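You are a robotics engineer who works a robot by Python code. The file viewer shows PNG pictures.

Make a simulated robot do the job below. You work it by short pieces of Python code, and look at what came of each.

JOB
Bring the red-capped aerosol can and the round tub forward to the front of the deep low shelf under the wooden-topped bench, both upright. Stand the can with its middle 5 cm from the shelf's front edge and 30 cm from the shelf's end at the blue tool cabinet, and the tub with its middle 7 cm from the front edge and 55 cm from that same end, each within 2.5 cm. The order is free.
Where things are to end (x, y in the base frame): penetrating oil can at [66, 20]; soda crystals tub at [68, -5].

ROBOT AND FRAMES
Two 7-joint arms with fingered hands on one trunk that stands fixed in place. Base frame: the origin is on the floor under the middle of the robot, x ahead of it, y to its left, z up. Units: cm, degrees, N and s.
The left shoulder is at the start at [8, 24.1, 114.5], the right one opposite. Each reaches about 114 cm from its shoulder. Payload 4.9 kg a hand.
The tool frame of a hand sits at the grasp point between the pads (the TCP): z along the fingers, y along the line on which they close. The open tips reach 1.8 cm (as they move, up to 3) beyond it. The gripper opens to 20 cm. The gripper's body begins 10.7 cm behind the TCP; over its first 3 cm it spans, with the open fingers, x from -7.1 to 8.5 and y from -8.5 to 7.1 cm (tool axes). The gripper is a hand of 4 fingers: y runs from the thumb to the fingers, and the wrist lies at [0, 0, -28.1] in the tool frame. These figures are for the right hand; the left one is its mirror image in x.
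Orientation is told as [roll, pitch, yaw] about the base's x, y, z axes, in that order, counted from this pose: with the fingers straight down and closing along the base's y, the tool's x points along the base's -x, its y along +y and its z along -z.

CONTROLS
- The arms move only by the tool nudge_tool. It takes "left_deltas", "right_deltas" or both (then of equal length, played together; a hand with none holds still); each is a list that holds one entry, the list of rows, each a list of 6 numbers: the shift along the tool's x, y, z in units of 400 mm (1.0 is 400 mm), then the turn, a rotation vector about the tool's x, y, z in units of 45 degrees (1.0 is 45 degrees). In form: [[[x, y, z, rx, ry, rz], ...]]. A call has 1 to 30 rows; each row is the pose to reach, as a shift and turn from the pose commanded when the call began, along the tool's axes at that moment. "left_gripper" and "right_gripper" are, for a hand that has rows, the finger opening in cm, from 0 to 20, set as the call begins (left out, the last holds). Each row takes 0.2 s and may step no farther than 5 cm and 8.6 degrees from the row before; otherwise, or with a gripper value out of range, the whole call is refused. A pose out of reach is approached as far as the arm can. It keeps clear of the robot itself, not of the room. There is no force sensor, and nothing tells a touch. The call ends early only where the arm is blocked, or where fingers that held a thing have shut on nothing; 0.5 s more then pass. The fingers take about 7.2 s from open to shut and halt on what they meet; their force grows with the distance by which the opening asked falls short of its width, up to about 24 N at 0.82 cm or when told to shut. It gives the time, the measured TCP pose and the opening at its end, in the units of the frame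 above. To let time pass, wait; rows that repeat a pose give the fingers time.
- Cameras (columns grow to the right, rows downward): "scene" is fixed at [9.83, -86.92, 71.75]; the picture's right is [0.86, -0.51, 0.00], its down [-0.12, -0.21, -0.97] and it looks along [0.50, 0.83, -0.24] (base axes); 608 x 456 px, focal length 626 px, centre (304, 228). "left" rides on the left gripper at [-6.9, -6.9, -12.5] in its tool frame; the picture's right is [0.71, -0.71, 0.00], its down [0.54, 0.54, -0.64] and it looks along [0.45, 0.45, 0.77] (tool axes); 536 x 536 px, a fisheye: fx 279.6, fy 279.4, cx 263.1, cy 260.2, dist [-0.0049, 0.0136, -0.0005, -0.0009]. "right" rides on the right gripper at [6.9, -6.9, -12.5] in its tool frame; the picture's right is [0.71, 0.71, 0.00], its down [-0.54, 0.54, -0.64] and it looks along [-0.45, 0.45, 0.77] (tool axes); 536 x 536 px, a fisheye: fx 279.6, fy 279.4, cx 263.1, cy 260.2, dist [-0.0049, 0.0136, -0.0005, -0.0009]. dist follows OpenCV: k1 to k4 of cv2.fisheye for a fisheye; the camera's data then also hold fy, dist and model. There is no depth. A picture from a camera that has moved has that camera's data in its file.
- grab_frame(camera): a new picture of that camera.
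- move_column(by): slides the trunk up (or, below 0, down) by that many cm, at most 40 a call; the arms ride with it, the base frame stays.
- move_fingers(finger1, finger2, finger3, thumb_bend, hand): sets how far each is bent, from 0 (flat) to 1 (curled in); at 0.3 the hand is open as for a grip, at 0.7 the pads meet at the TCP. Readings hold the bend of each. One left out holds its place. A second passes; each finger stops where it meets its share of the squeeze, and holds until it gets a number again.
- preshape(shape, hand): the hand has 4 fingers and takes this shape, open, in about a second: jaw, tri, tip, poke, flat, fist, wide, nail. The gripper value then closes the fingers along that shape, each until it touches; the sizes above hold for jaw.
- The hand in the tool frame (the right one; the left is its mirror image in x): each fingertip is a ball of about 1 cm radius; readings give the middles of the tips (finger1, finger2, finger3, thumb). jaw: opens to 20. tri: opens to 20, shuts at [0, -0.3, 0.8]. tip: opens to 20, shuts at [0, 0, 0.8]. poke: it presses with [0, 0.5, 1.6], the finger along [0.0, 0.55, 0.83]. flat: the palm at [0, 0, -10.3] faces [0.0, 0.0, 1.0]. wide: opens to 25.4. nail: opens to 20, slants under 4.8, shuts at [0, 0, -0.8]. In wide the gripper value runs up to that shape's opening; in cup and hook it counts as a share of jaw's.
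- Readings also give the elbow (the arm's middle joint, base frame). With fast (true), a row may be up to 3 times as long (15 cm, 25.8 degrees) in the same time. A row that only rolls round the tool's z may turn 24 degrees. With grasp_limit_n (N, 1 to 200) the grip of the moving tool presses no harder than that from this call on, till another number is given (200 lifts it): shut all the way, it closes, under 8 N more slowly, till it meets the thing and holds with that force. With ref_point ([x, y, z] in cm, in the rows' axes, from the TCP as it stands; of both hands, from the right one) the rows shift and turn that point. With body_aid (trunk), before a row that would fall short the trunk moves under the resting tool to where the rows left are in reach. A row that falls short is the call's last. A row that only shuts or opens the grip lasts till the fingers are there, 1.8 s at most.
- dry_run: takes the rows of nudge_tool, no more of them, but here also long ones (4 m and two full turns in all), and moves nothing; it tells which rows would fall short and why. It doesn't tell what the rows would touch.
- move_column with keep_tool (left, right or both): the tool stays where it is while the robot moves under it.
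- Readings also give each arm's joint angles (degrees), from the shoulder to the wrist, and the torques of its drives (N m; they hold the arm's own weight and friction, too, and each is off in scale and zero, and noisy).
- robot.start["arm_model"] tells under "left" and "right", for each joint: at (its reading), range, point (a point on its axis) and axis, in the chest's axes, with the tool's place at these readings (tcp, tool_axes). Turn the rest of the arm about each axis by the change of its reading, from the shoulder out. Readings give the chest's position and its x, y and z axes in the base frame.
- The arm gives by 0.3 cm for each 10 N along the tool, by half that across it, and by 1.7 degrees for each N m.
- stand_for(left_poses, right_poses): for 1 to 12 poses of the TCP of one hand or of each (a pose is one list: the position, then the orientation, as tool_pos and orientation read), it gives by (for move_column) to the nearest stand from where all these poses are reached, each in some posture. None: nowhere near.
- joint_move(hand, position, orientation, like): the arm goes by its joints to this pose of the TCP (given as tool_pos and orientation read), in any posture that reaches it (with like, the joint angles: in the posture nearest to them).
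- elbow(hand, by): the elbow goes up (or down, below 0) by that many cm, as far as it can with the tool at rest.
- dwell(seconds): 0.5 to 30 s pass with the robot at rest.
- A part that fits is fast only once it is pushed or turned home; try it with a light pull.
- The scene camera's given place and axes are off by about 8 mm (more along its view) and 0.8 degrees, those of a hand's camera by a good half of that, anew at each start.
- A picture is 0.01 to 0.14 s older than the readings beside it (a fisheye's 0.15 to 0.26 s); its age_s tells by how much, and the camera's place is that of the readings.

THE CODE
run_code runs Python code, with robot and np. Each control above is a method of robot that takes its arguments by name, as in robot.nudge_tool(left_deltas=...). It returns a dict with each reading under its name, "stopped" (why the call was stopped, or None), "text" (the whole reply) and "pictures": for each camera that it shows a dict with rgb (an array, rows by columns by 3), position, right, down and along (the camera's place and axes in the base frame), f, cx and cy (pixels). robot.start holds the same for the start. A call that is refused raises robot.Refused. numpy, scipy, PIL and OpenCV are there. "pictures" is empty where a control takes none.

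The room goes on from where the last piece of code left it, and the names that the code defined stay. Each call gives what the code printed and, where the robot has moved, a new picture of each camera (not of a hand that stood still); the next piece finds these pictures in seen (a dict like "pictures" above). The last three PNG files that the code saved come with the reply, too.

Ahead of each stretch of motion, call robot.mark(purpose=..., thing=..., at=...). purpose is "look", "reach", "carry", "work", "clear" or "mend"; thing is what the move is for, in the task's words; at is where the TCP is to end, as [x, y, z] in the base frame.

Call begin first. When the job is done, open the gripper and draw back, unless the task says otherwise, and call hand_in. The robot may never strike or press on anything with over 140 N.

Request:
begin()

```text
The code runs in /workdir/runs/start0.
time_s: 0.0
left_tool_pos: [45.6, 19.63, 53.65]
left_orientation: [0.1, 0.1, 0.0]
left_grip_width: 19.98
left_shape: jaw
left_bend: [0.3, 0.3, 0.3, 0.3]
left_fingertips: [[-10.97, 0.0, 0.75], [0.0, 11.06, 0.84], [11.01, -0.01, 0.8], [-0.03, -11.03, 0.81]]
left_joint angles: [3.6, -7.8, -9.3, 120.7, -1.4, -112.8, 95.1]
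left_joint torques: [-1.34, 11.47, -0.32, 13.22, 0.04, -0.03, -0.17]
left_elbow: [6.01, 23.49, 69.78]
right_tool_pos: [47.69, -13.98, 55.52]
right_orientation: [0.1, -0.2, 0.0]
right_grip_width: 19.99
right_shape: jaw
right_bend: [0.3, 0.3, 0.3, 0.3]
right_fingertips: [[10.88, -0.02, 0.77], [0.04, 10.94, 0.76], [-10.87, -0.03, 0.8], [0.0, -10.9, 0.78]]
right_joint angles: [2.7, -3.3, -16.3, 118.7, -1.1, -115.2, -76.8]
right_joint torques: [0.15, 11.45, 0.37, 12.07, 0.1, -0.05, -0.05]
right_elbow: [9.47, -23.08, 69.7]
trunk travel left (down, up): [-16.3, 67.7]
chest position: [0.21, 0.03, 114.48]
chest axes: [[1.0, 0.0004, -0.0022], [-0.0004, 1.0, -0.0001], [0.0022, 0.0001, 1.0]]
at 0 s; pictures: scene, right, left
```

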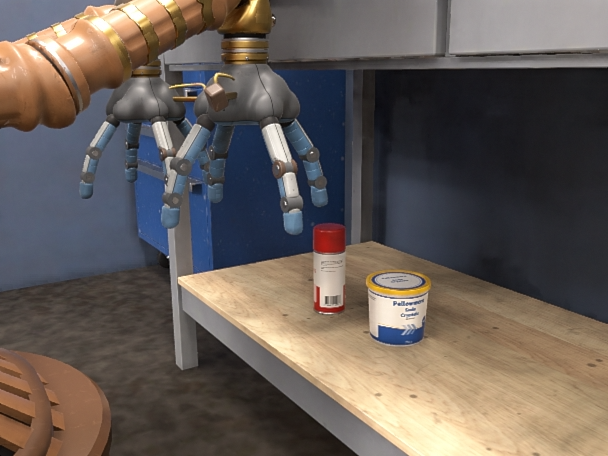

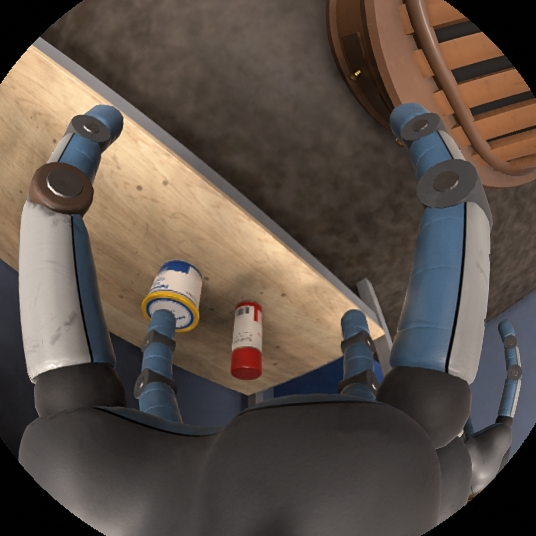

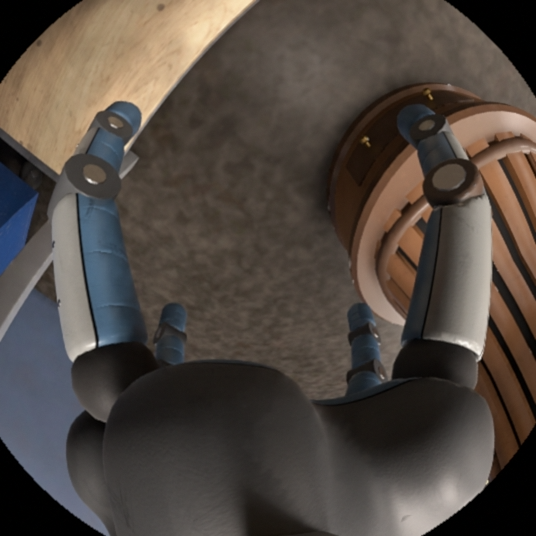

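```python
import cv2, json
from PIL import Image
S=robot.start
print(S.keys())
for k,p in S['pictures'].items():
    print(k,{a:(np.round(b,4).tolist() if not isinstance(b,str) else b) for a,b in p.items() if a!='rgb'})
    Image.fromarray(p['rgb']).resize((p['rgb'].shape[1]*2,p['rgb'].shape[0]*2),Image.LANCZOS).save(f's0_{k}.png')
print(S['arm_model'])
```

```text
dict_keys(['stopped', 'text', 'time_s', 'left_tool_pos', 'left_orientation', 'left_grip_width', 'left_shape', 'left_bend', 'left_fingertips', 'left_joint angles', 'left_joint torques', 'left_elbow', 'right_tool_pos', 'right_orientation', 'right_grip_width', 'right_shape', 'right_bend', 'right_fingertips', 'right_joint angles', 'right_joint torques', 'right_elbow', 'trunk travel left (down, up)', 'chest position', 'chest axes', 'pictures', 'arm_model'])
scene {'position': [9.83, -86.92, 71.75], 'right': [0.8577, -0.5142, 0.0], 'down': [-0.1245, -0.2076, -0.9703], 'along': [0.4989, 0.8321, -0.2421], 'f': 626.4, 'cx': 304.0, 'cy': 228.0, 'age_s': 0.016}
right {'position': [40.8, -20.79, 67.99], 'right': [-0.7083, 0.7059, -0.0006], 'down': [0.5388, 0.5411, 0.6456], 'along': [0.4561, 0.457, -0.7636], 'f': 279.6, 'cx': 263.1, 'cy': 260.2, 'fy': 279.4, 'dist': [-0.0049, 0.0136, -0.0005, -0.0009], 'model': 'fisheye', 'age_s': 0.259}
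left {'position': [52.4, 12.75, 66.18], 'right': [-0.7071, -0.7071, -0.0001], 'down': [-0.5422, 0.5422, 0.6419], 'along': [-0.4538, 0.454, -0.7668], 'f': 279.6, 'cx': 263.1, 'cy': 260.2, 'fy': 279.4, 'dist': [-0.0049, 0.0136, -0.0005, -0.0009], 'model': 'fisheye', 'age_s': 0.186}
{'left': {'at': [3.56, -7.83, -9.27, 120.66, -1.38, -112.85, 95.11], 'range': [[-107.0, 107.0], [-66.0, 124.0], [-147.0, 147.0], [2.0, 147.0], [-164.0, 164.0], [-115.0, 115.0], [-172.0, 172.0]], 'point': [[7.72, 24.08, 11.07], [7.75, 24.08, 0.03], [5.95, 23.97, -13.26], [5.85, 23.29, -44.83], [19.56, 21.97, -43.47], [45.29, 19.67, -32.48], [45.31, 19.68, -39.48]], 'axis': [[-0.0022, -0.0001, 1.0], [0.0621, -0.9981, 0.0], [0.1338, 0.0083, 0.991], [-0.098, -0.9949, 0.0216], [-0.9165, 0.0818, -0.3915], [-0.0887, -0.9961, -0.0005], [-0.0035, -0.0002, 1.0]], 'slides': [False, False, False, False, False, False, False], 'tcp': [45.38, 19.68, -60.55], 'tool_axes': [[-1.0, -0.0004, -0.0035], [-0.0004, 1.0, 0.0002], [0.0035, 0.0002, -1.0]]}, 'right': {'at': [2.65, -3.35, -16.32, 118.72, -1.05, -115.19, -76.82], 'range': [[-107.0, 107.0], [-66.0, 124.0], [-147.0, 147.0], [2.0, 147.0], [-164.0, 164.0], [-115.0, 115.0], [-172.0, 172.0]], 'point': [[7.72, -24.11, 11.06], [7.75, -24.11, 0.03], [6.99, -24.07, -13.37], [9.25, -23.0, -44.84], [22.58, -19.8, -42.86], [47.21, -14.02, -30.72], [47.27, -14.01, -37.72]], 'axis': [[0.0022, 0.0001, -1.0], [-0.0462, -0.9989, -0.0002], [-0.0561, 0.0028, -0.9984], [0.2359, -0.9716, -0.016], [0.8778, 0.206, 0.4326], [0.2282, -0.9736, 0.0005], [0.0077, 0.0013, -1.0]], 'slides': [False, False, False, False, False, False, False], 'tcp': [47.43, -13.98, -58.79], 'tool_axes': [[-1.0, -0.0003, -0.0077], [-0.0003, 1.0, 0.0013], [0.0077, 0.0013, -1.0]]}}
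at 0 s; pictures: s0_scene.png, s0_right.png, s0_left.png
```

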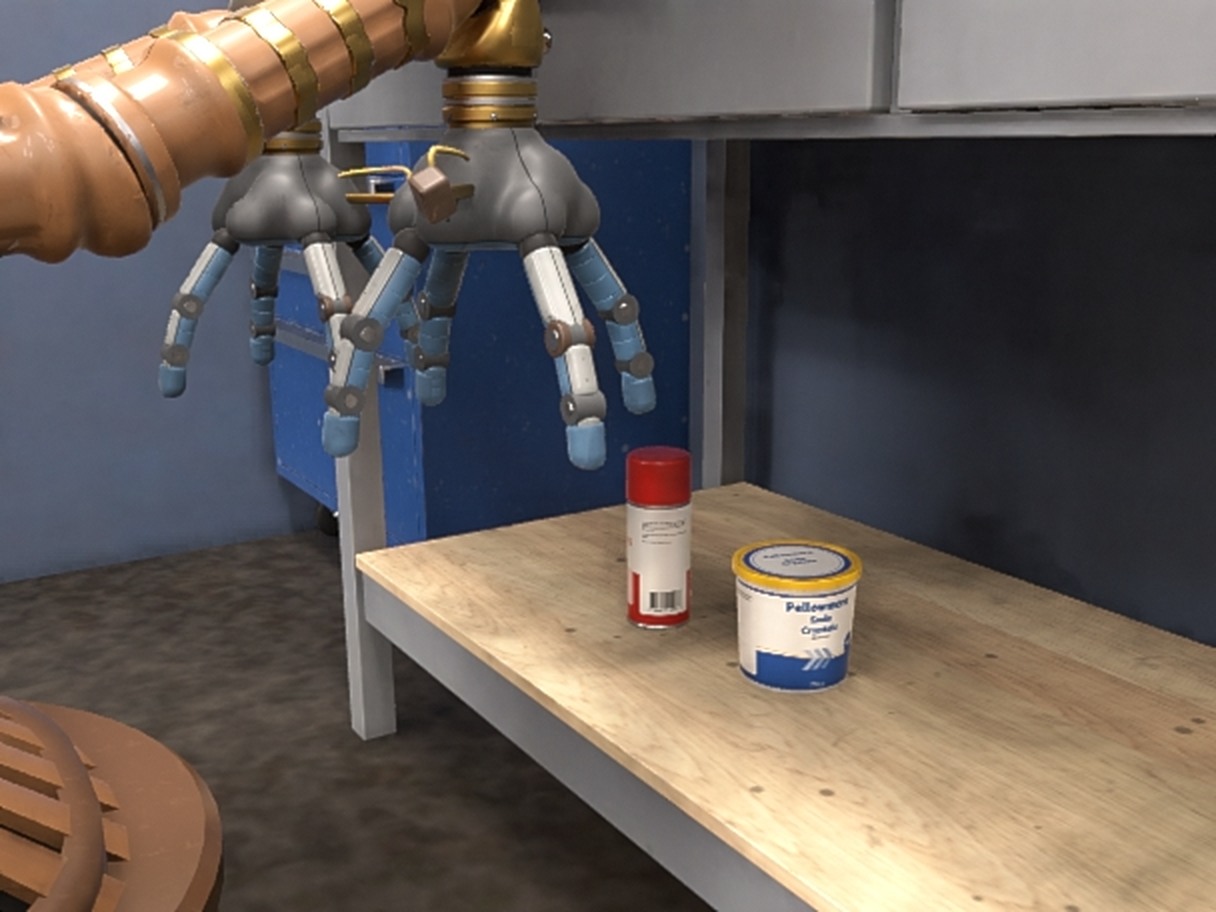

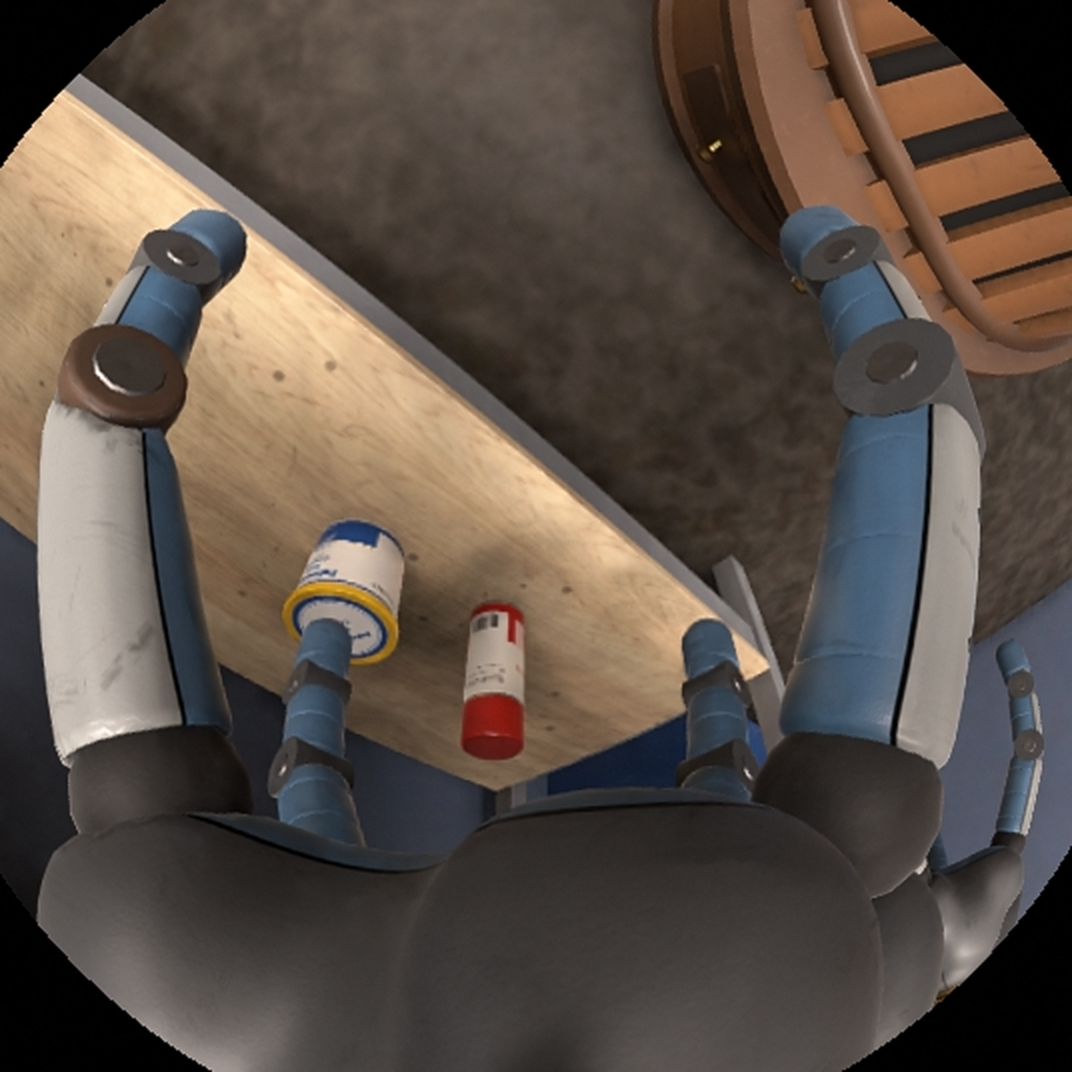

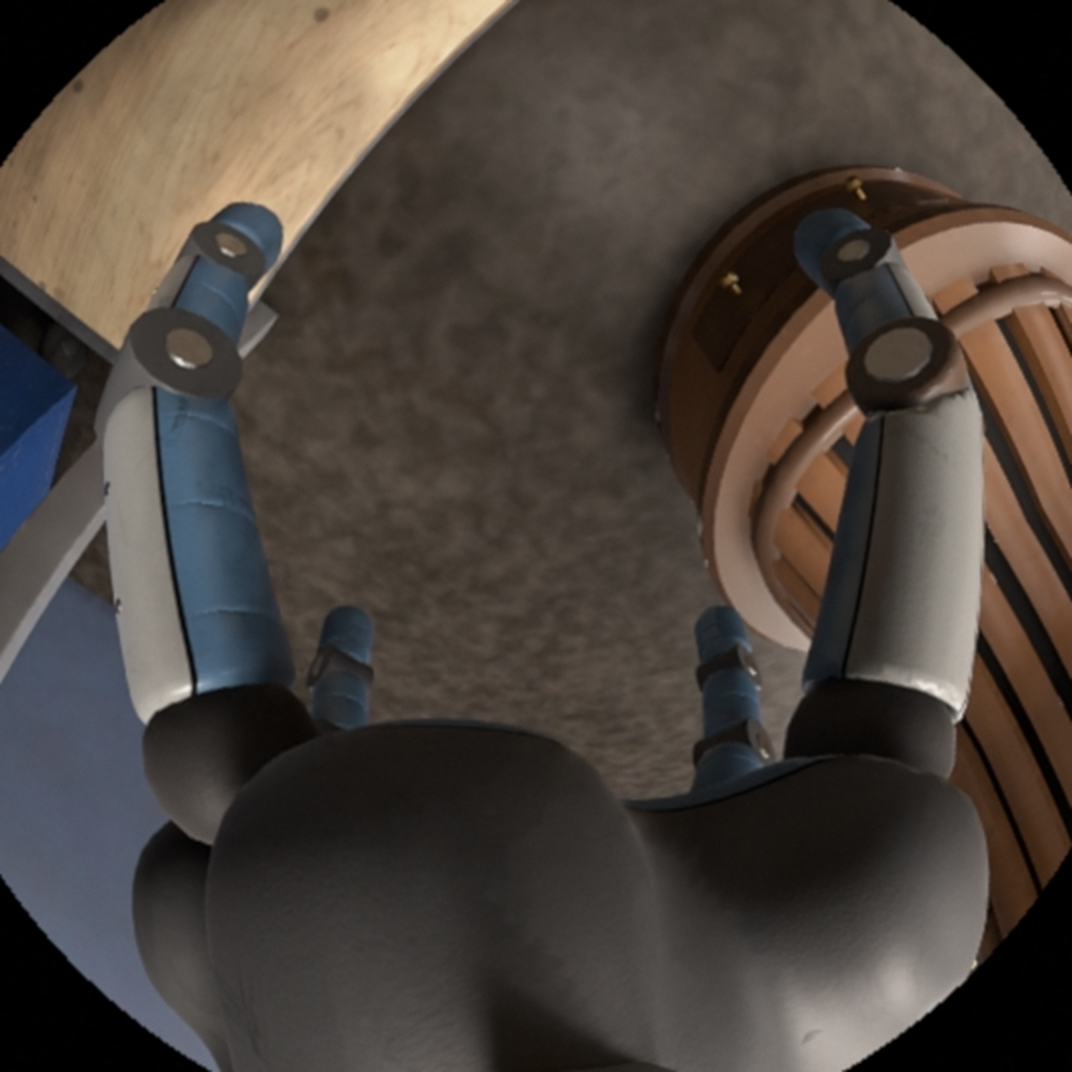

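```python
from scipy.spatial.transform import Rotation as Rot
from scipy.optimize import least_squares
P0=S['pictures']
def ray(p,u,v):
    if p.get('model')=='fisheye':
        K=np.array([[p['f'],0,p['cx']],[0,p['fy'],p['cy']],[0,0,1.]])
        x=(u-p['cx'])/p['f']; y=(v-p['cy'])/p['fy']; td=np.hypot(x,y); t=td; k=p['dist']
        for _ in range(20):
            t=td/(1+k[0]*t**2+k[1]*t**4+k[2]*t**6+k[3]*t**8)
        d=np.array([np.sin(t)*x/td,np.sin(t)*y/td,np.cos(t)])
    else:
        d=np.array([(u-p['cx'])/p['f'],(v-p['cy'])/p['f'],1.])
    M=np.array([p['right'],p['down'],p['along']]).T
    d=M@d
    return np.array(p['position'],float),d/np.linalg.norm(d)
def proj(p,X):
    X=np.atleast_2d(np.array(X,float))
    M=np.array([p['right'],p['down'],p['along']])
    c=(X-np.array(p['position']))@M.T
    if p.get('model')=='fisheye':
        r=np.hypot(c[:,0],c[:,1]); t=np.arctan2(r,c[:,2]); k=p['dist']
        td=t*(1+k[0]*t**2+k[1]*t**4+k[2]*t**6+k[3]*t**8)
        return np.c_[p['cx']+p['f']*td*c[:,0]/r,p['cy']+p['fy']*td*c[:,1]/r]
    return np.c_[p['cx']+p['f']*c[:,0]/c[:,2],p['cy']+p['f']*c[:,1]/c[:,2]]
def tri(*obs):
    A=np.zeros((3,3));b=np.zeros(3);rs=[]
    for p,u,v in obs:
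        o,d=ray(p,u,v);M=np.eye(3)-np.outer(d,d);A+=M;b+=M@o;rs.append((o,M))
    X=np.linalg.solve(A,b)
    return np.round(X,2),[round(float(np.linalg.norm(M@(X-o))),2) for o,M in rs]
def onplane(p,u,v,ax,val):
    o,d=ray(p,u,v);return np.round(o+d*(val-o[ax])/d[ax],2)
def crop(p,x0,y0,x1,y1,s,name,pts=None,grid=10,gamma=1):
    im=p['rgb'][y0:y1,x0:x1]
    if gamma!=1: im=(255*(im/255.)**gamma).astype(np.uint8)
    im=cv2.resize(im,None,fx=s,fy=s,interpolation=cv2.INTER_CUBIC)
    if grid:
        for x in range((x0//grid+1)*grid,x1,grid):
            X=int((x-x0+.5)*s);cv2.line(im,(X,0),(X,8),(0,255,0),1);cv2.putText(im,str(x),(X-12,20),0,.38,(0,255,0),1)
        for y in range((y0//grid+1)*grid,y1,grid):
            Y=int((y-y0+.5)*s);cv2.line(im,(0,Y),(8,Y),(0,255,0),1);cv2.putText(im,str(y),(10,Y+4),0,.38,(0,255,0),1)
    if pts is not None:
        for u,v in pts:
            cv2.circle(im,(int((u-x0+.5)*s),int((v-y0+.5)*s)),1,(0,255,255),-1)
    Image.fromarray(im).save(name)
crop(P0['scene'],295,210,445,360,7,'a.png')
crop(P0['right'],130,245,280,395,7,'b.png')
sc,rc,lc=P0['scene'],P0['right'],P0['left']
print('corner front',tri((sc,178,277),(rc,385,333)))
print('corner back',tri((sc,372,241),(rc,248,395)))
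print('knot1',tri((sc,377.5,395),(rc,165,182.5)))
print('knot2',tri((sc,413.5,396),(rc,139,187.5)))
print('knot3',tri((sc,285.5,315),(rc,283,294.5)))
print('can top',tri((sc,329,227.5),(rc,246,372)))
print('tub top',tri((sc,398,279.5),(rc,170,312)))
```

```text
corner front (array([61.12, 56.6 , 21.51]), [1.8, 1.8])
corner back (array([108.8 ,  41.25,  29.29]), [1.51, 1.51])
knot1 (array([ 64.87, -19.05,  24.63]), [1.29, 1.29])
knot2 (array([ 68.93, -22.33,  24.87]), [1.15, 1.15])
knot3 (array([68.78, 15.62, 24.8 ]), [1.66, 1.66])
can top (array([74.57,  9.94, 43.8 ]), [1.34, 1.34])
tub top (array([78.8 , -5.5 , 36.84]), [0.99, 0.99])
at 0 s; pictures: a.png, b.png
```

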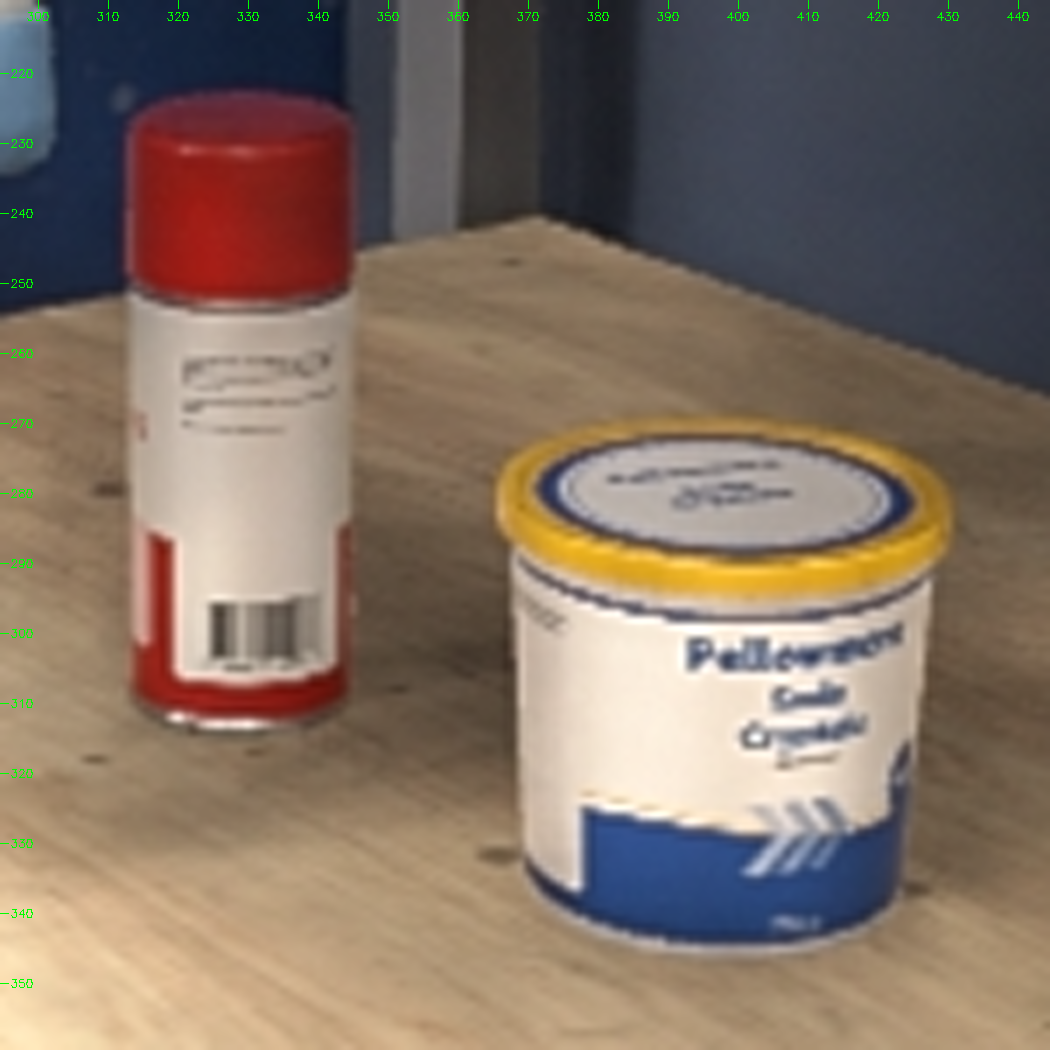

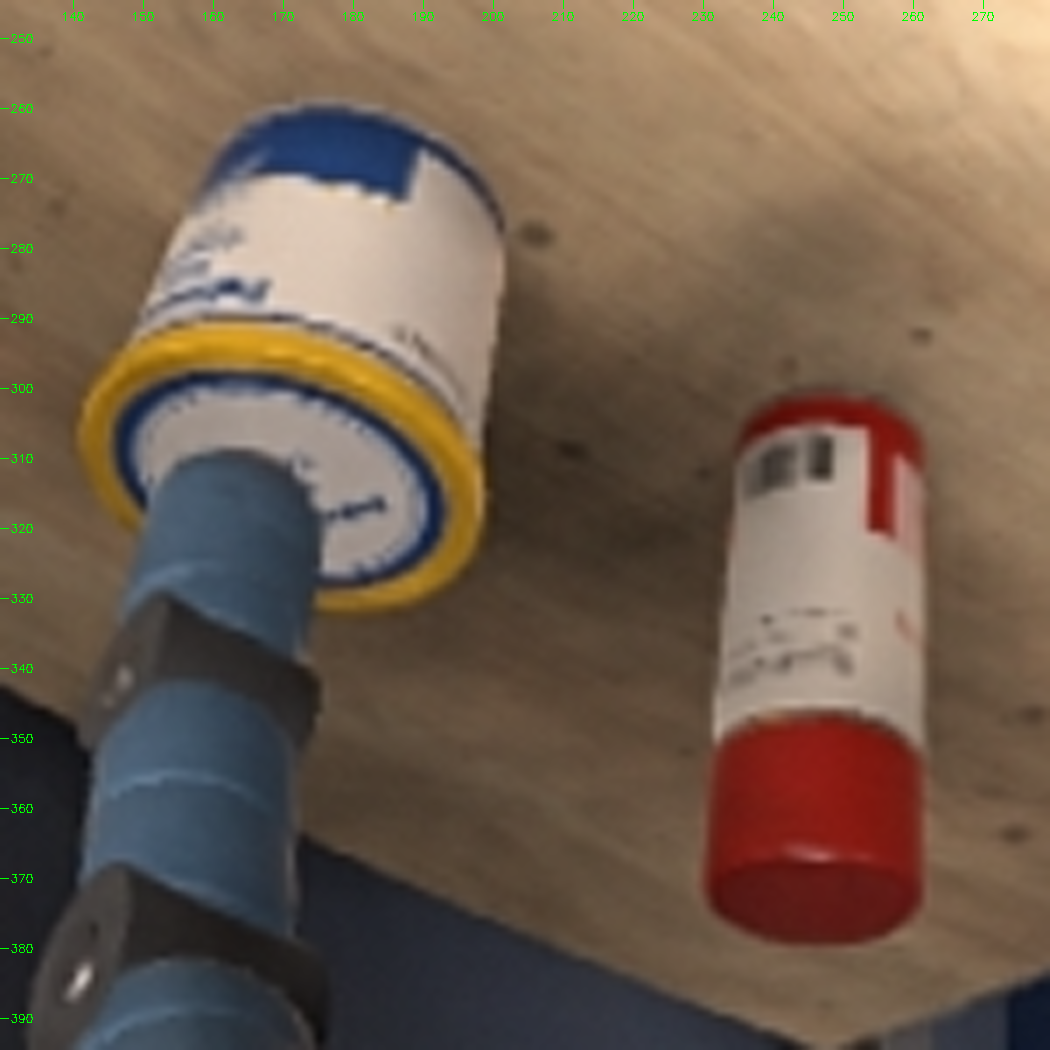

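```python
R0=np.diag([-1.,1,-1])
def Rof(o): return Rot.from_euler('xyz',o,degrees=True).as_matrix()@R0
def oof(R): return Rot.from_matrix(R@R0.T).as_euler('xyz',degrees=True)
def tips(S,h): return np.array(S[h+'_tool_pos'])+np.array(S[h+'_fingertips'])@Rof(S[h+'_orientation']).T
tp=np.r_[tips(S,'right'),tips(S,'left')]
print(tp.round(2));print(proj(sc,tp).round(1))
crop(sc,65,150,345,250,5,'a.png',proj(sc,tp))
print(proj(rc,tp).round(1));print(proj(lc,tp[4:]).round(1))
crop(rc,60,80,536,400,3,'b.png',proj(rc,tp),grid=20)
crop(lc,60,80,536,400,3,'c.png',proj(lc,tp[4:]),grid=20)
```

```text
[[ 36.81 -14.    54.71]
 [ 47.65  -3.04  54.78]
 [ 58.56 -14.01  54.76]
 [ 47.69 -24.88  54.72]
 [ 56.57  19.63  52.88]
 [ 45.6   30.69  52.83]
 [ 34.59  19.62  52.87]
 [ 45.63   8.6   52.82]]
[[189.1 212.3]
 [231.8 189.8]
 [334.3 194.8]
 [308.8 219. ]
 [225.  176.2]
 [148.8 173.3]
 [105.  187.2]
 [190.8 191.6]]
[[414.8 120.2]
 [358.4 319.3]
 [166.6 318.4]
 [109.1 120.1]
 [376.1 394.2]
 [454.6 380.1]
 [506.6 324.9]
 [417.8 337.9]]
[[108.5 120.5]
 [166.3 319.7]
 [358.6 319.9]
 [415.9 118.7]]
at 0 s; pictures: a.png, b.png, c.png
```

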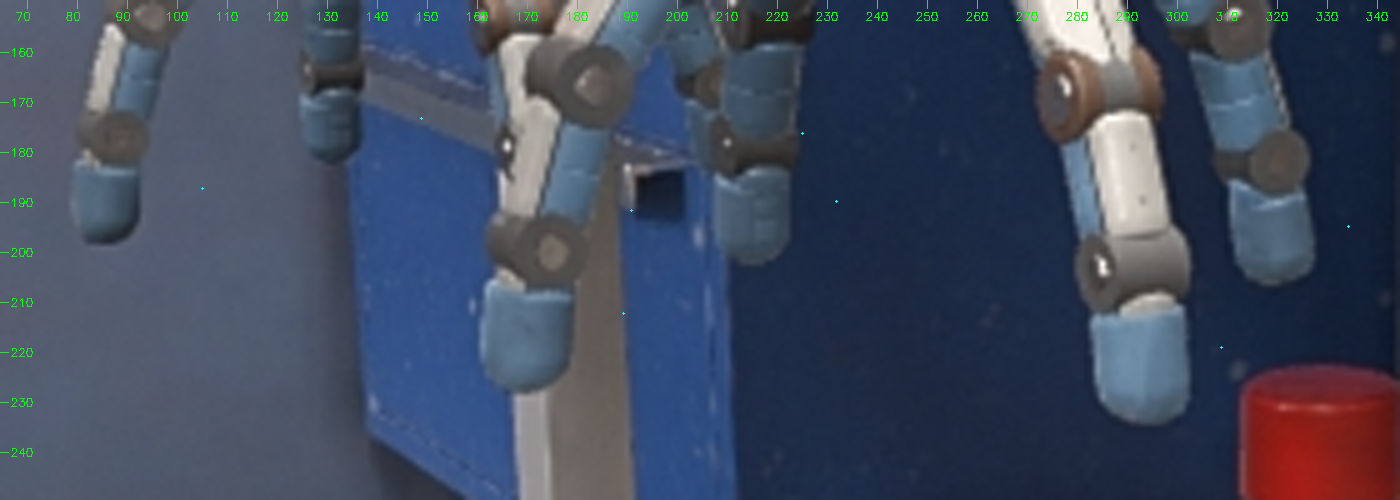

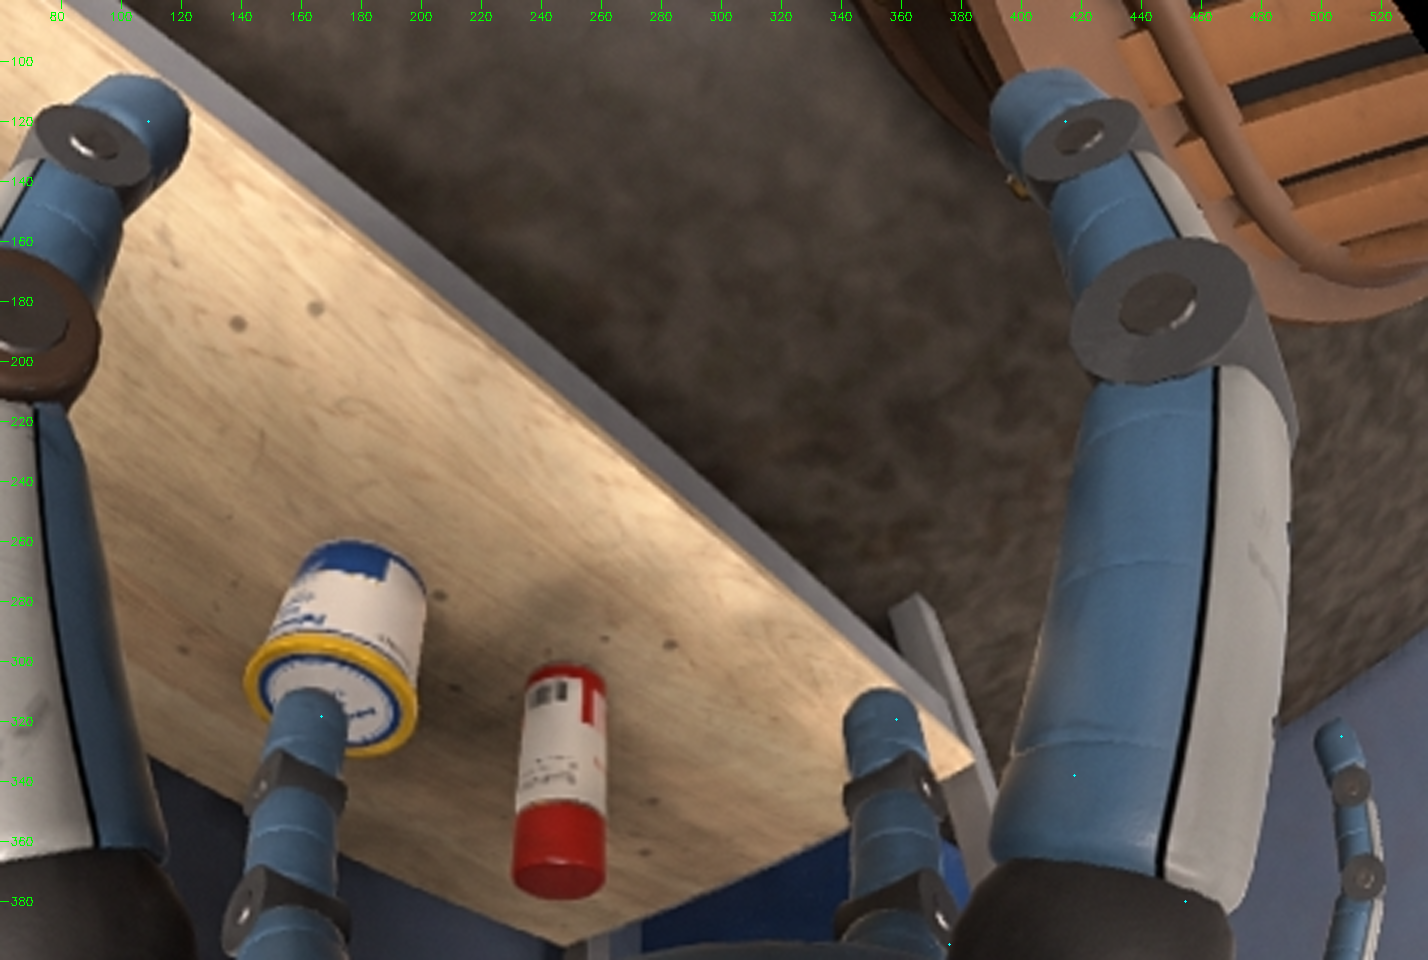

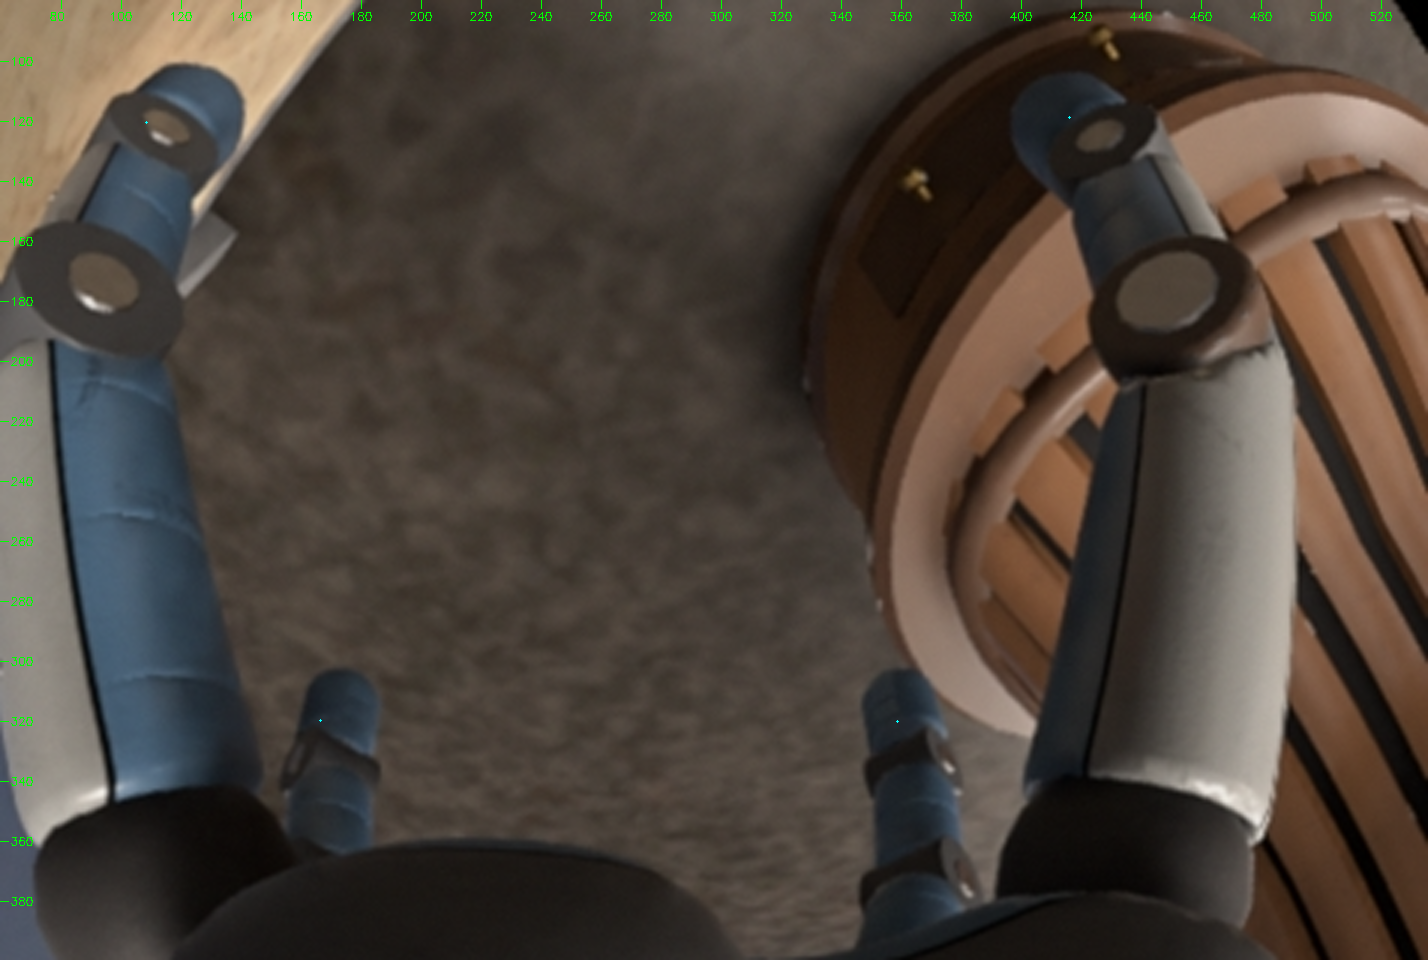

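```python
crop(sc,160,230,460,456,5,'a.png',grid=10)
crop(rc,100,150,400,410,5,'b.png',grid=10)
crop(lc,0,0,280,260,4,'c.png',grid=10)
```

```text
at 0 s; pictures: a.png, b.png, c.png
```

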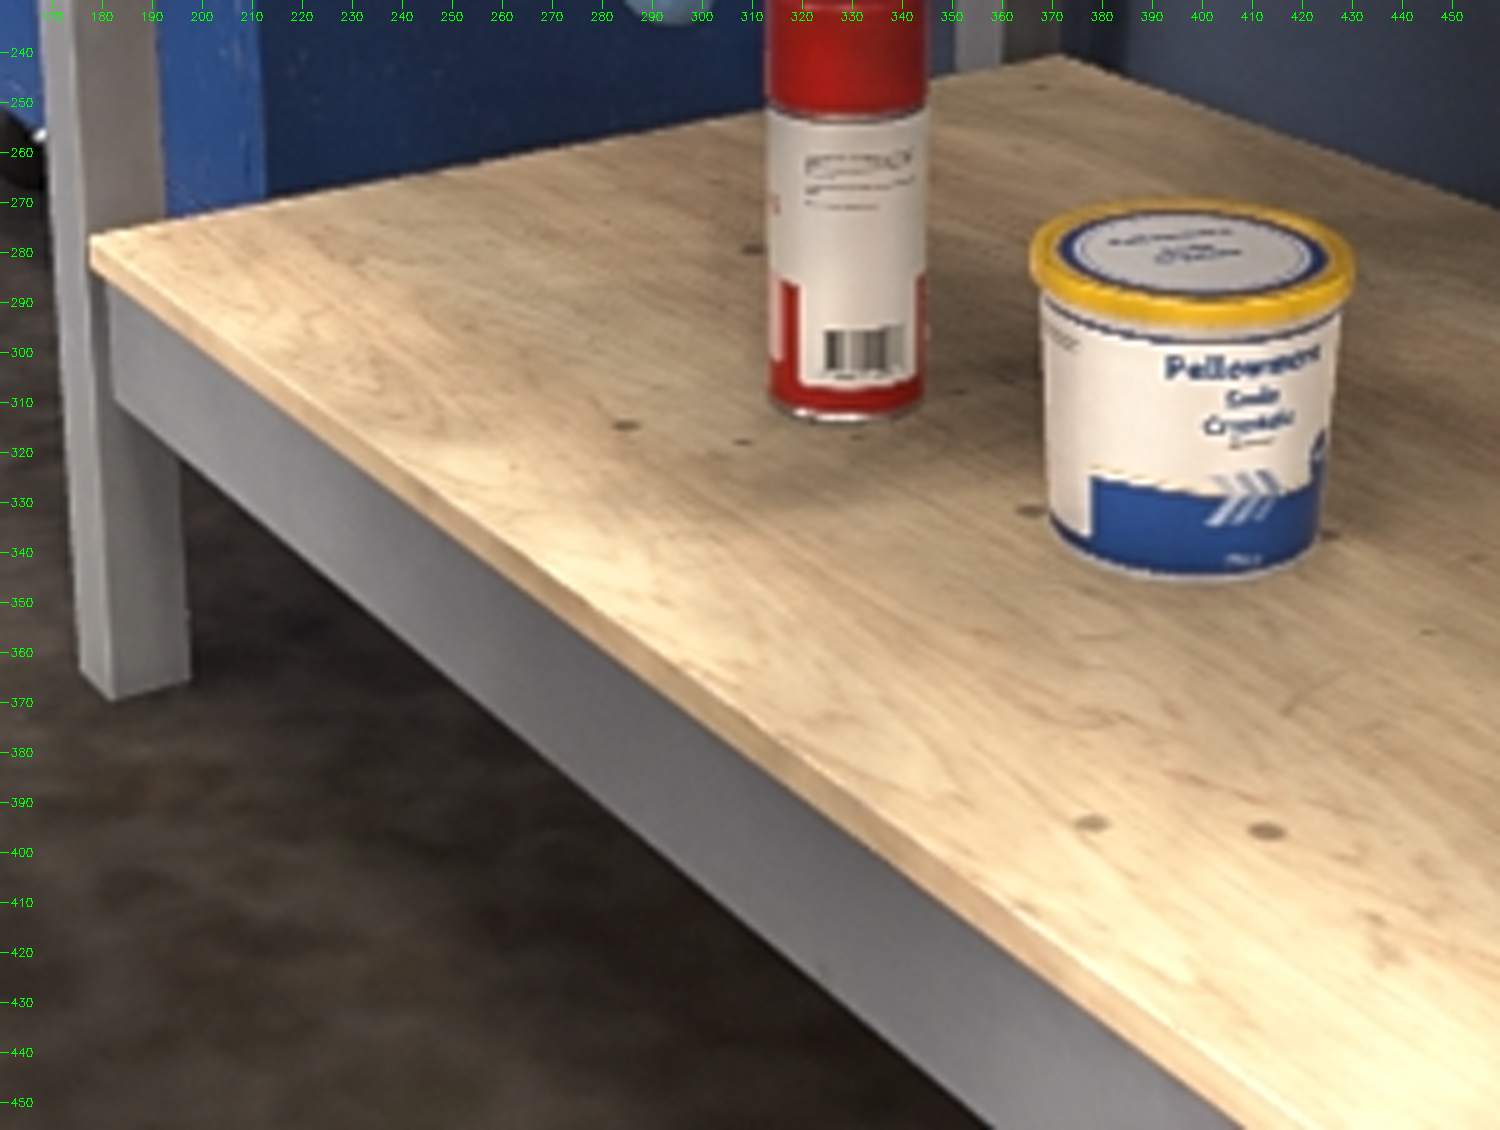

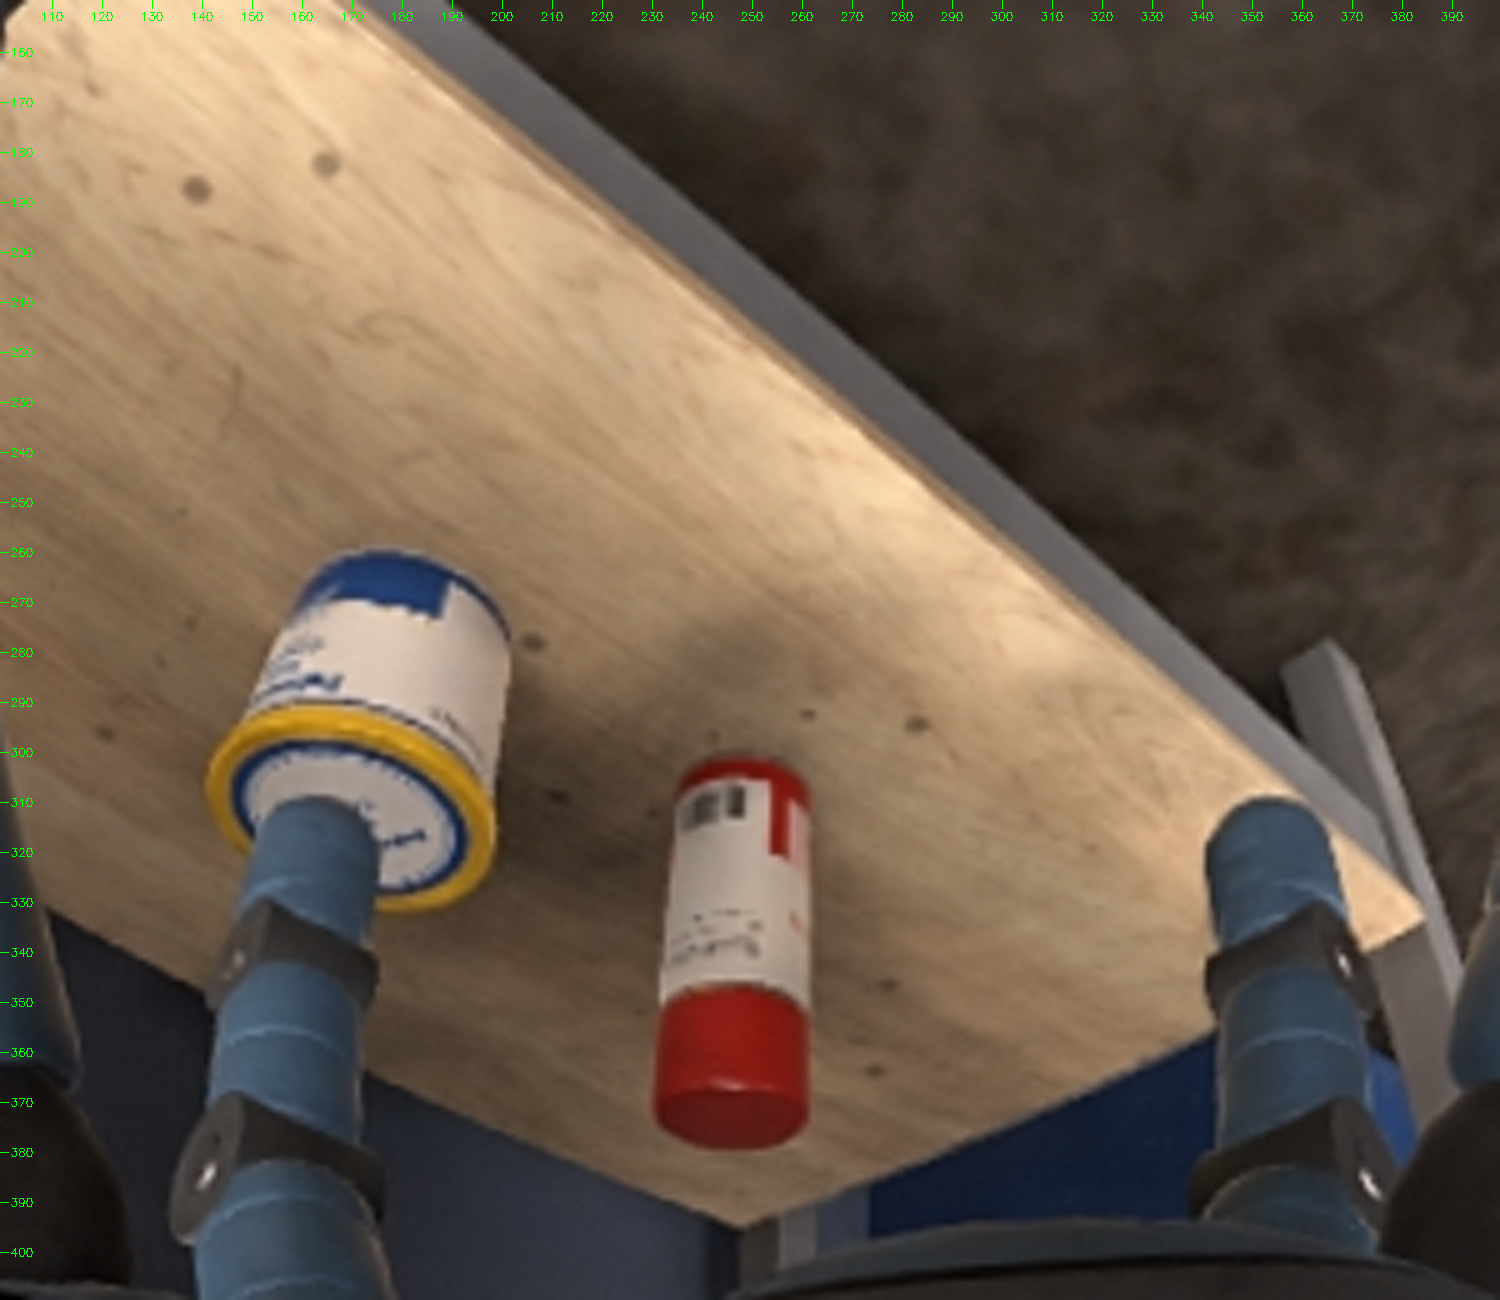

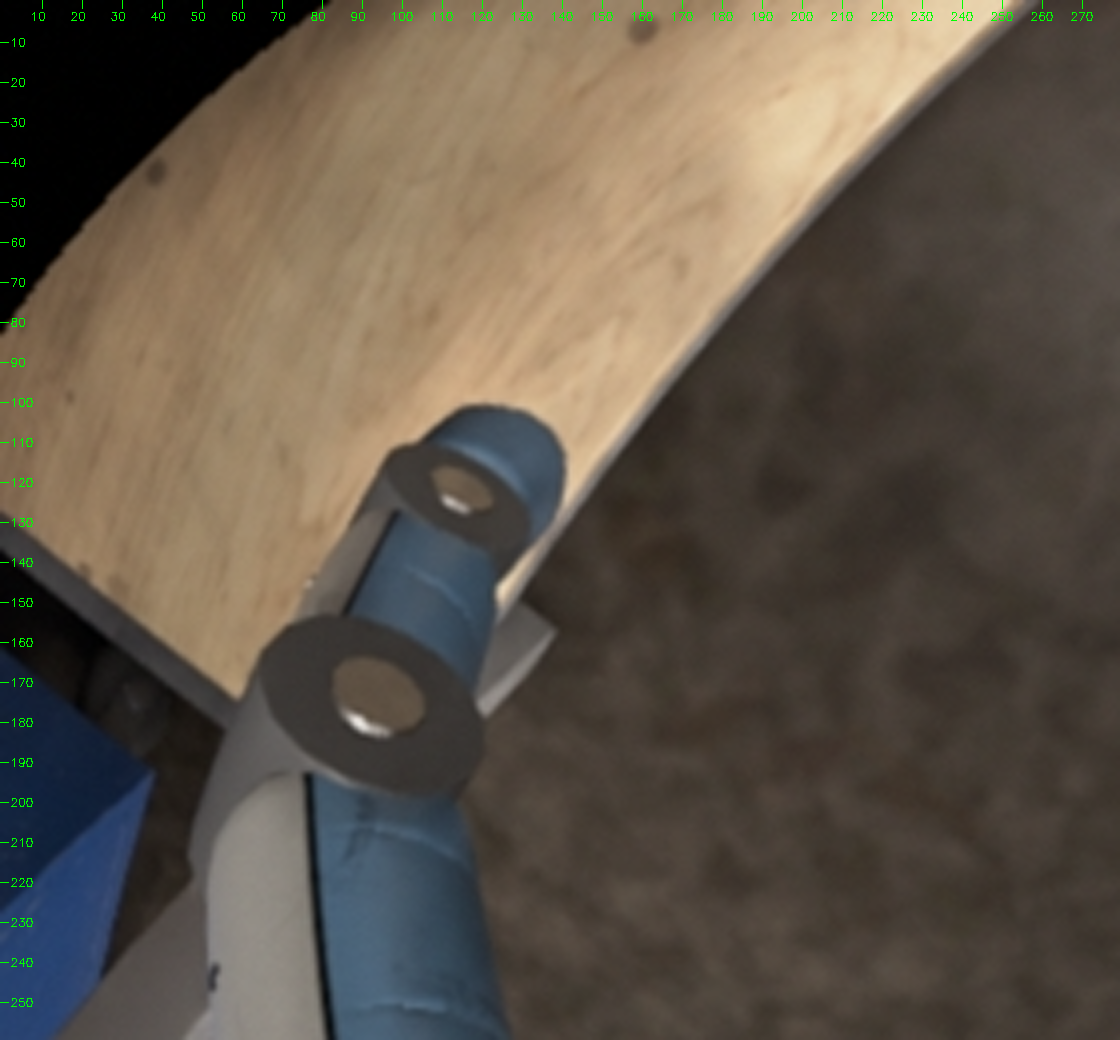

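```python
def adj(p,c):
    q=dict(p);M=np.array([p['right'],p['down'],p['along']]).T
    q['position']=np.array(p['position'])+M@c[:3]
    M2=M@Rot.from_rotvec(np.radians(c[3:6])).as_matrix()
    q['right'],q['down'],q['along']=M2.T
    return q
views={'s0':('scene',sc),'r0':('right',rc),'l0':('left',lc)}
known=[('s0',tp[0],(169.5,219.7),1),('s0',tp[1],(215,195.3),1),('s0',tp[2],(319.3,199.2),1),('s0',tp[3],(293,225.6),1),('s0',tp[5],(131,177),1),('s0',tp[6],(85.3,192.2),1),
('r0',tp[0],(409,120.5),2.5),('r0',tp[1],(354,321),2),('r0',tp[2],(163,321),2),('r0',tp[3],(103.5,123),2.5),('r0',tp[6],(504.5,325),1.5),
('l0',tp[4],(122,119),2.5),('l0',tp[5],(174,315),2),('l0',tp[6],(359.5,315),2),('l0',tp[7],(416,122),2.5)]
# name: (kind, obs)
pts={'k1':('shelf',{'s0':(377.8,394.2),'r0':(164.9,182.4)}),
'k2':('shelf',{'s0':(413,395.8),'r0':(139,187.5)}),
'k3':('shelf',{'s0':(284.7,314.7),'r0':(283,294.3),'l0':(160,7)}),
'k4':('shelf',{'s0':(308,317.9),'r0':(261.2,292.4)}),
'k5':('shelf',{'s0':(365.7,331.7),'r0':(206,278)}),
'k6':('shelf',{'s0':(310.3,279.4),'r0':(277,346.6),'l0':(38.7,42.7)}),
'k7':('shelf',{'s0':(495.5,327.7),'r0':(120.7,296.1)}),
'cf':('shelf',{'s0':(177.7,276.6),'r0':(385,333.3)}),
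'cb':('shelf',{'s0':(371.5,240.3),'r0':(248,395.2)}),
'foot':('floor',{'s0':(182,369.5),'r0':(365.5,277),'l0':(138.7,157.5)}),
'foot2':('floor',{'s0':(197.8,365.5),'r0':(355.7,283)}),
'can':('free',{'s0':(329,227),'r0':(246,372.7)}),
'tub':('free',{'s0':(398.2,280),'r0':(169.5,313.2)}),
'tubl':('free',{'s0':(377.7,324.8),'r0':(187.8,273.3)}),
}
# edge obs: (view,u,v,axis,param)
edges=[('s0',414.5,455,'xf'),('s0',300,367,'xf'),('r0',173,150,'xf'),('r0',280,245.5,'xf'),('s0',240,265,'ye'),('s0',300,253.7,'ye'),('r0',320,365.5,'ye'),('l0',0,127.5,'ye'),('l0',58,174.5,'ye'),('s0',459,271.5,'xb'),('s0',606,322,'xb'),('r0',110,332,'xb'),('r0',200,376,'xb')]
def ba(verbose=True):
    names=list(pts)
    x0=np.r_[np.zeros(18),25,61,50,115,np.concatenate([tri(*[(views[v][1],*uv) for v,uv in pts[n][1].items()])[0] for n in names])]
    def res(x):
        C={'scene':x[:6],'right':x[6:12],'left':x[12:18]};zs,xf,ye,xb=x[18:22]
        V={k:adj(p,C[c]) for k,(c,p) in views.items()}
        r=[x[:6]/[.8,.8,1.3,.8,.8,.8],x[6:18]/.45]
        for v,X,uv,s in known: r.append((proj(V[v],X)[0]-uv)/s)
        for i,n in enumerate(names):
            X=x[22+3*i:25+3*i]
            for v,uv in pts[n][1].items(): r.append((proj(V[v],X)[0]-uv)/.7)
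            if pts[n][0]=='shelf': r.append([(X[2]-zs)/.03])
            if pts[n][0]=='floor': r.append([X[2]/.1])
            if n=='cf': r.append([(X[0]-xf)/.2,(X[1]-ye)/.2])
            if n=='cb': r.append([(X[0]-xb)/.2,(X[1]-ye)/.2])
        for v,u,w,k in edges:
            o,d=ray(V[v],u,w);X=o+d*(zs-o[2])/d[2]
            r.append([{'xf':X[0]-xf,'xb':(X[0]-xb)/2,'ye':(X[1]-ye)/2}[k]/.3])
        return np.concatenate(r)
    s=least_squares(res,x0,loss='soft_l1');x=s.x
    sd=np.sqrt(np.diag(np.linalg.inv(s.jac.T@s.jac)))
    if verbose:
        print('cost',s.cost,len(s.fun),np.abs(s.fun).max());print(x[:18].reshape(3,6).round(2));print('zs,xf,ye,xb',x[18:22].round(2),sd[18:22].round(2))
        for i,n in enumerate(names): print(n,x[22+3*i:25+3*i].round(2),sd[22+3*i:25+3*i].round(2))
    return {'scene':x[:6],'right':x[6:12],'left':x[12:18]},x
CAL,xx=ba()
```

```text
cost 12.161437763058519 138 2.161978841932661
[[ 0.46 -1.14  1.2  -0.3   1.13  0.68]
 [ 0.29 -0.07  0.    0.09  0.19  0.03]
 [-0.39  0.19 -0.67 -0.24 -0.01 -0.12]]
zs,xf,ye,xb [ 24.65  60.6   50.43 119.52] [0.18 0.25 0.45 0.58]
k1 [ 65.82 -19.21  24.65] [0.18 0.16 0.18]
k2 [ 69.95 -22.45  24.65] [0.19 0.17 0.18]
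k3 [70.11 15.79 24.65] [0.2  0.2  0.18]
k4 [73.13 11.79 24.65] [0.25 0.26 0.18]
k5 [78.53  0.2  24.65] [0.26 0.22 0.18]
k6 [86.12 31.19 24.65] [0.31 0.3  0.18]
k7 [100.22 -11.7   24.65] [0.39 0.24 0.18]
cf [60.7  50.4  24.65] [0.25 0.46 0.18]
cb [119.47  50.49  24.65] [0.57 0.47 0.18]
foot [6.079e+01 5.104e+01 1.000e-02] [0.26 0.38 0.1 ]
foot2 [64.95 51.03  0.  ] [0.3  0.45 0.1 ]
can [79.19 13.48 42.01] [0.47 0.51 0.28]
tub [81.99 -4.4  35.51] [0.37 0.27 0.26]
tubl [77.1  -4.95 28.22] [0.31 0.25 0.26]
at 0 s; pictures: none, as the robot has not moved
```

```python
scA=adj(sc,CAL['scene']);rcA=adj(rc,CAL['right']);lcA=adj(lc,CAL['left'])
for uv in [(606,67),(440,68.5),(300,69.5),(170,70),(606,54),(440,56),(170,64)]: print(uv,onplane(scA,*uv,0,60.7))
def circ(c,r,z,n=40): 
    a=np.linspace(0,2*np.pi,n,endpoint=False);return np.c_[c[0]+r*np.cos(a),c[1]+r*np.sin(a),np.full(n,z)]
ZS=24.65
def model(can,tub,dzc=0,dzt=0):
    return np.r_[circ(can,3.15,ZS+dzc),circ(can,3.15,ZS+17.2+dzc),circ(can,3.15,ZS+12.7+dzc),circ(tub,5.2,ZS+dzt),circ(tub,6,ZS+10.8+dzt),circ(tub,6,ZS+9.8+dzt),circ(tub,5.6,ZS+9+dzt)]
can=np.array([79.2,13.5]);tub=np.array([82,-4.4])
crop(sc,295,210,445,360,7,'a.png',proj(scA,model(can,tub)))
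crop(rc,130,245,280,395,7,'b.png',proj(rcA,model(can,tub)))
crop(sc,140,0,608,140,3,'c.png',grid=20,gamma=.7)
```

```text
(606, 67) [ 60.7  -53.92  72.49]
(440, 68.5) [ 60.7  -34.58  72.43]
(300, 69.5) [60.7  -5.87 72.39]
(170, 70) [60.7  47.18 72.38]
(606, 54) [ 60.7  -53.79  73.53]
(440, 56) [ 60.7  -34.49  73.74]
(170, 64) [60.7  46.97 73.63]
at 0 s; pictures: a.png, b.png, c.png
```

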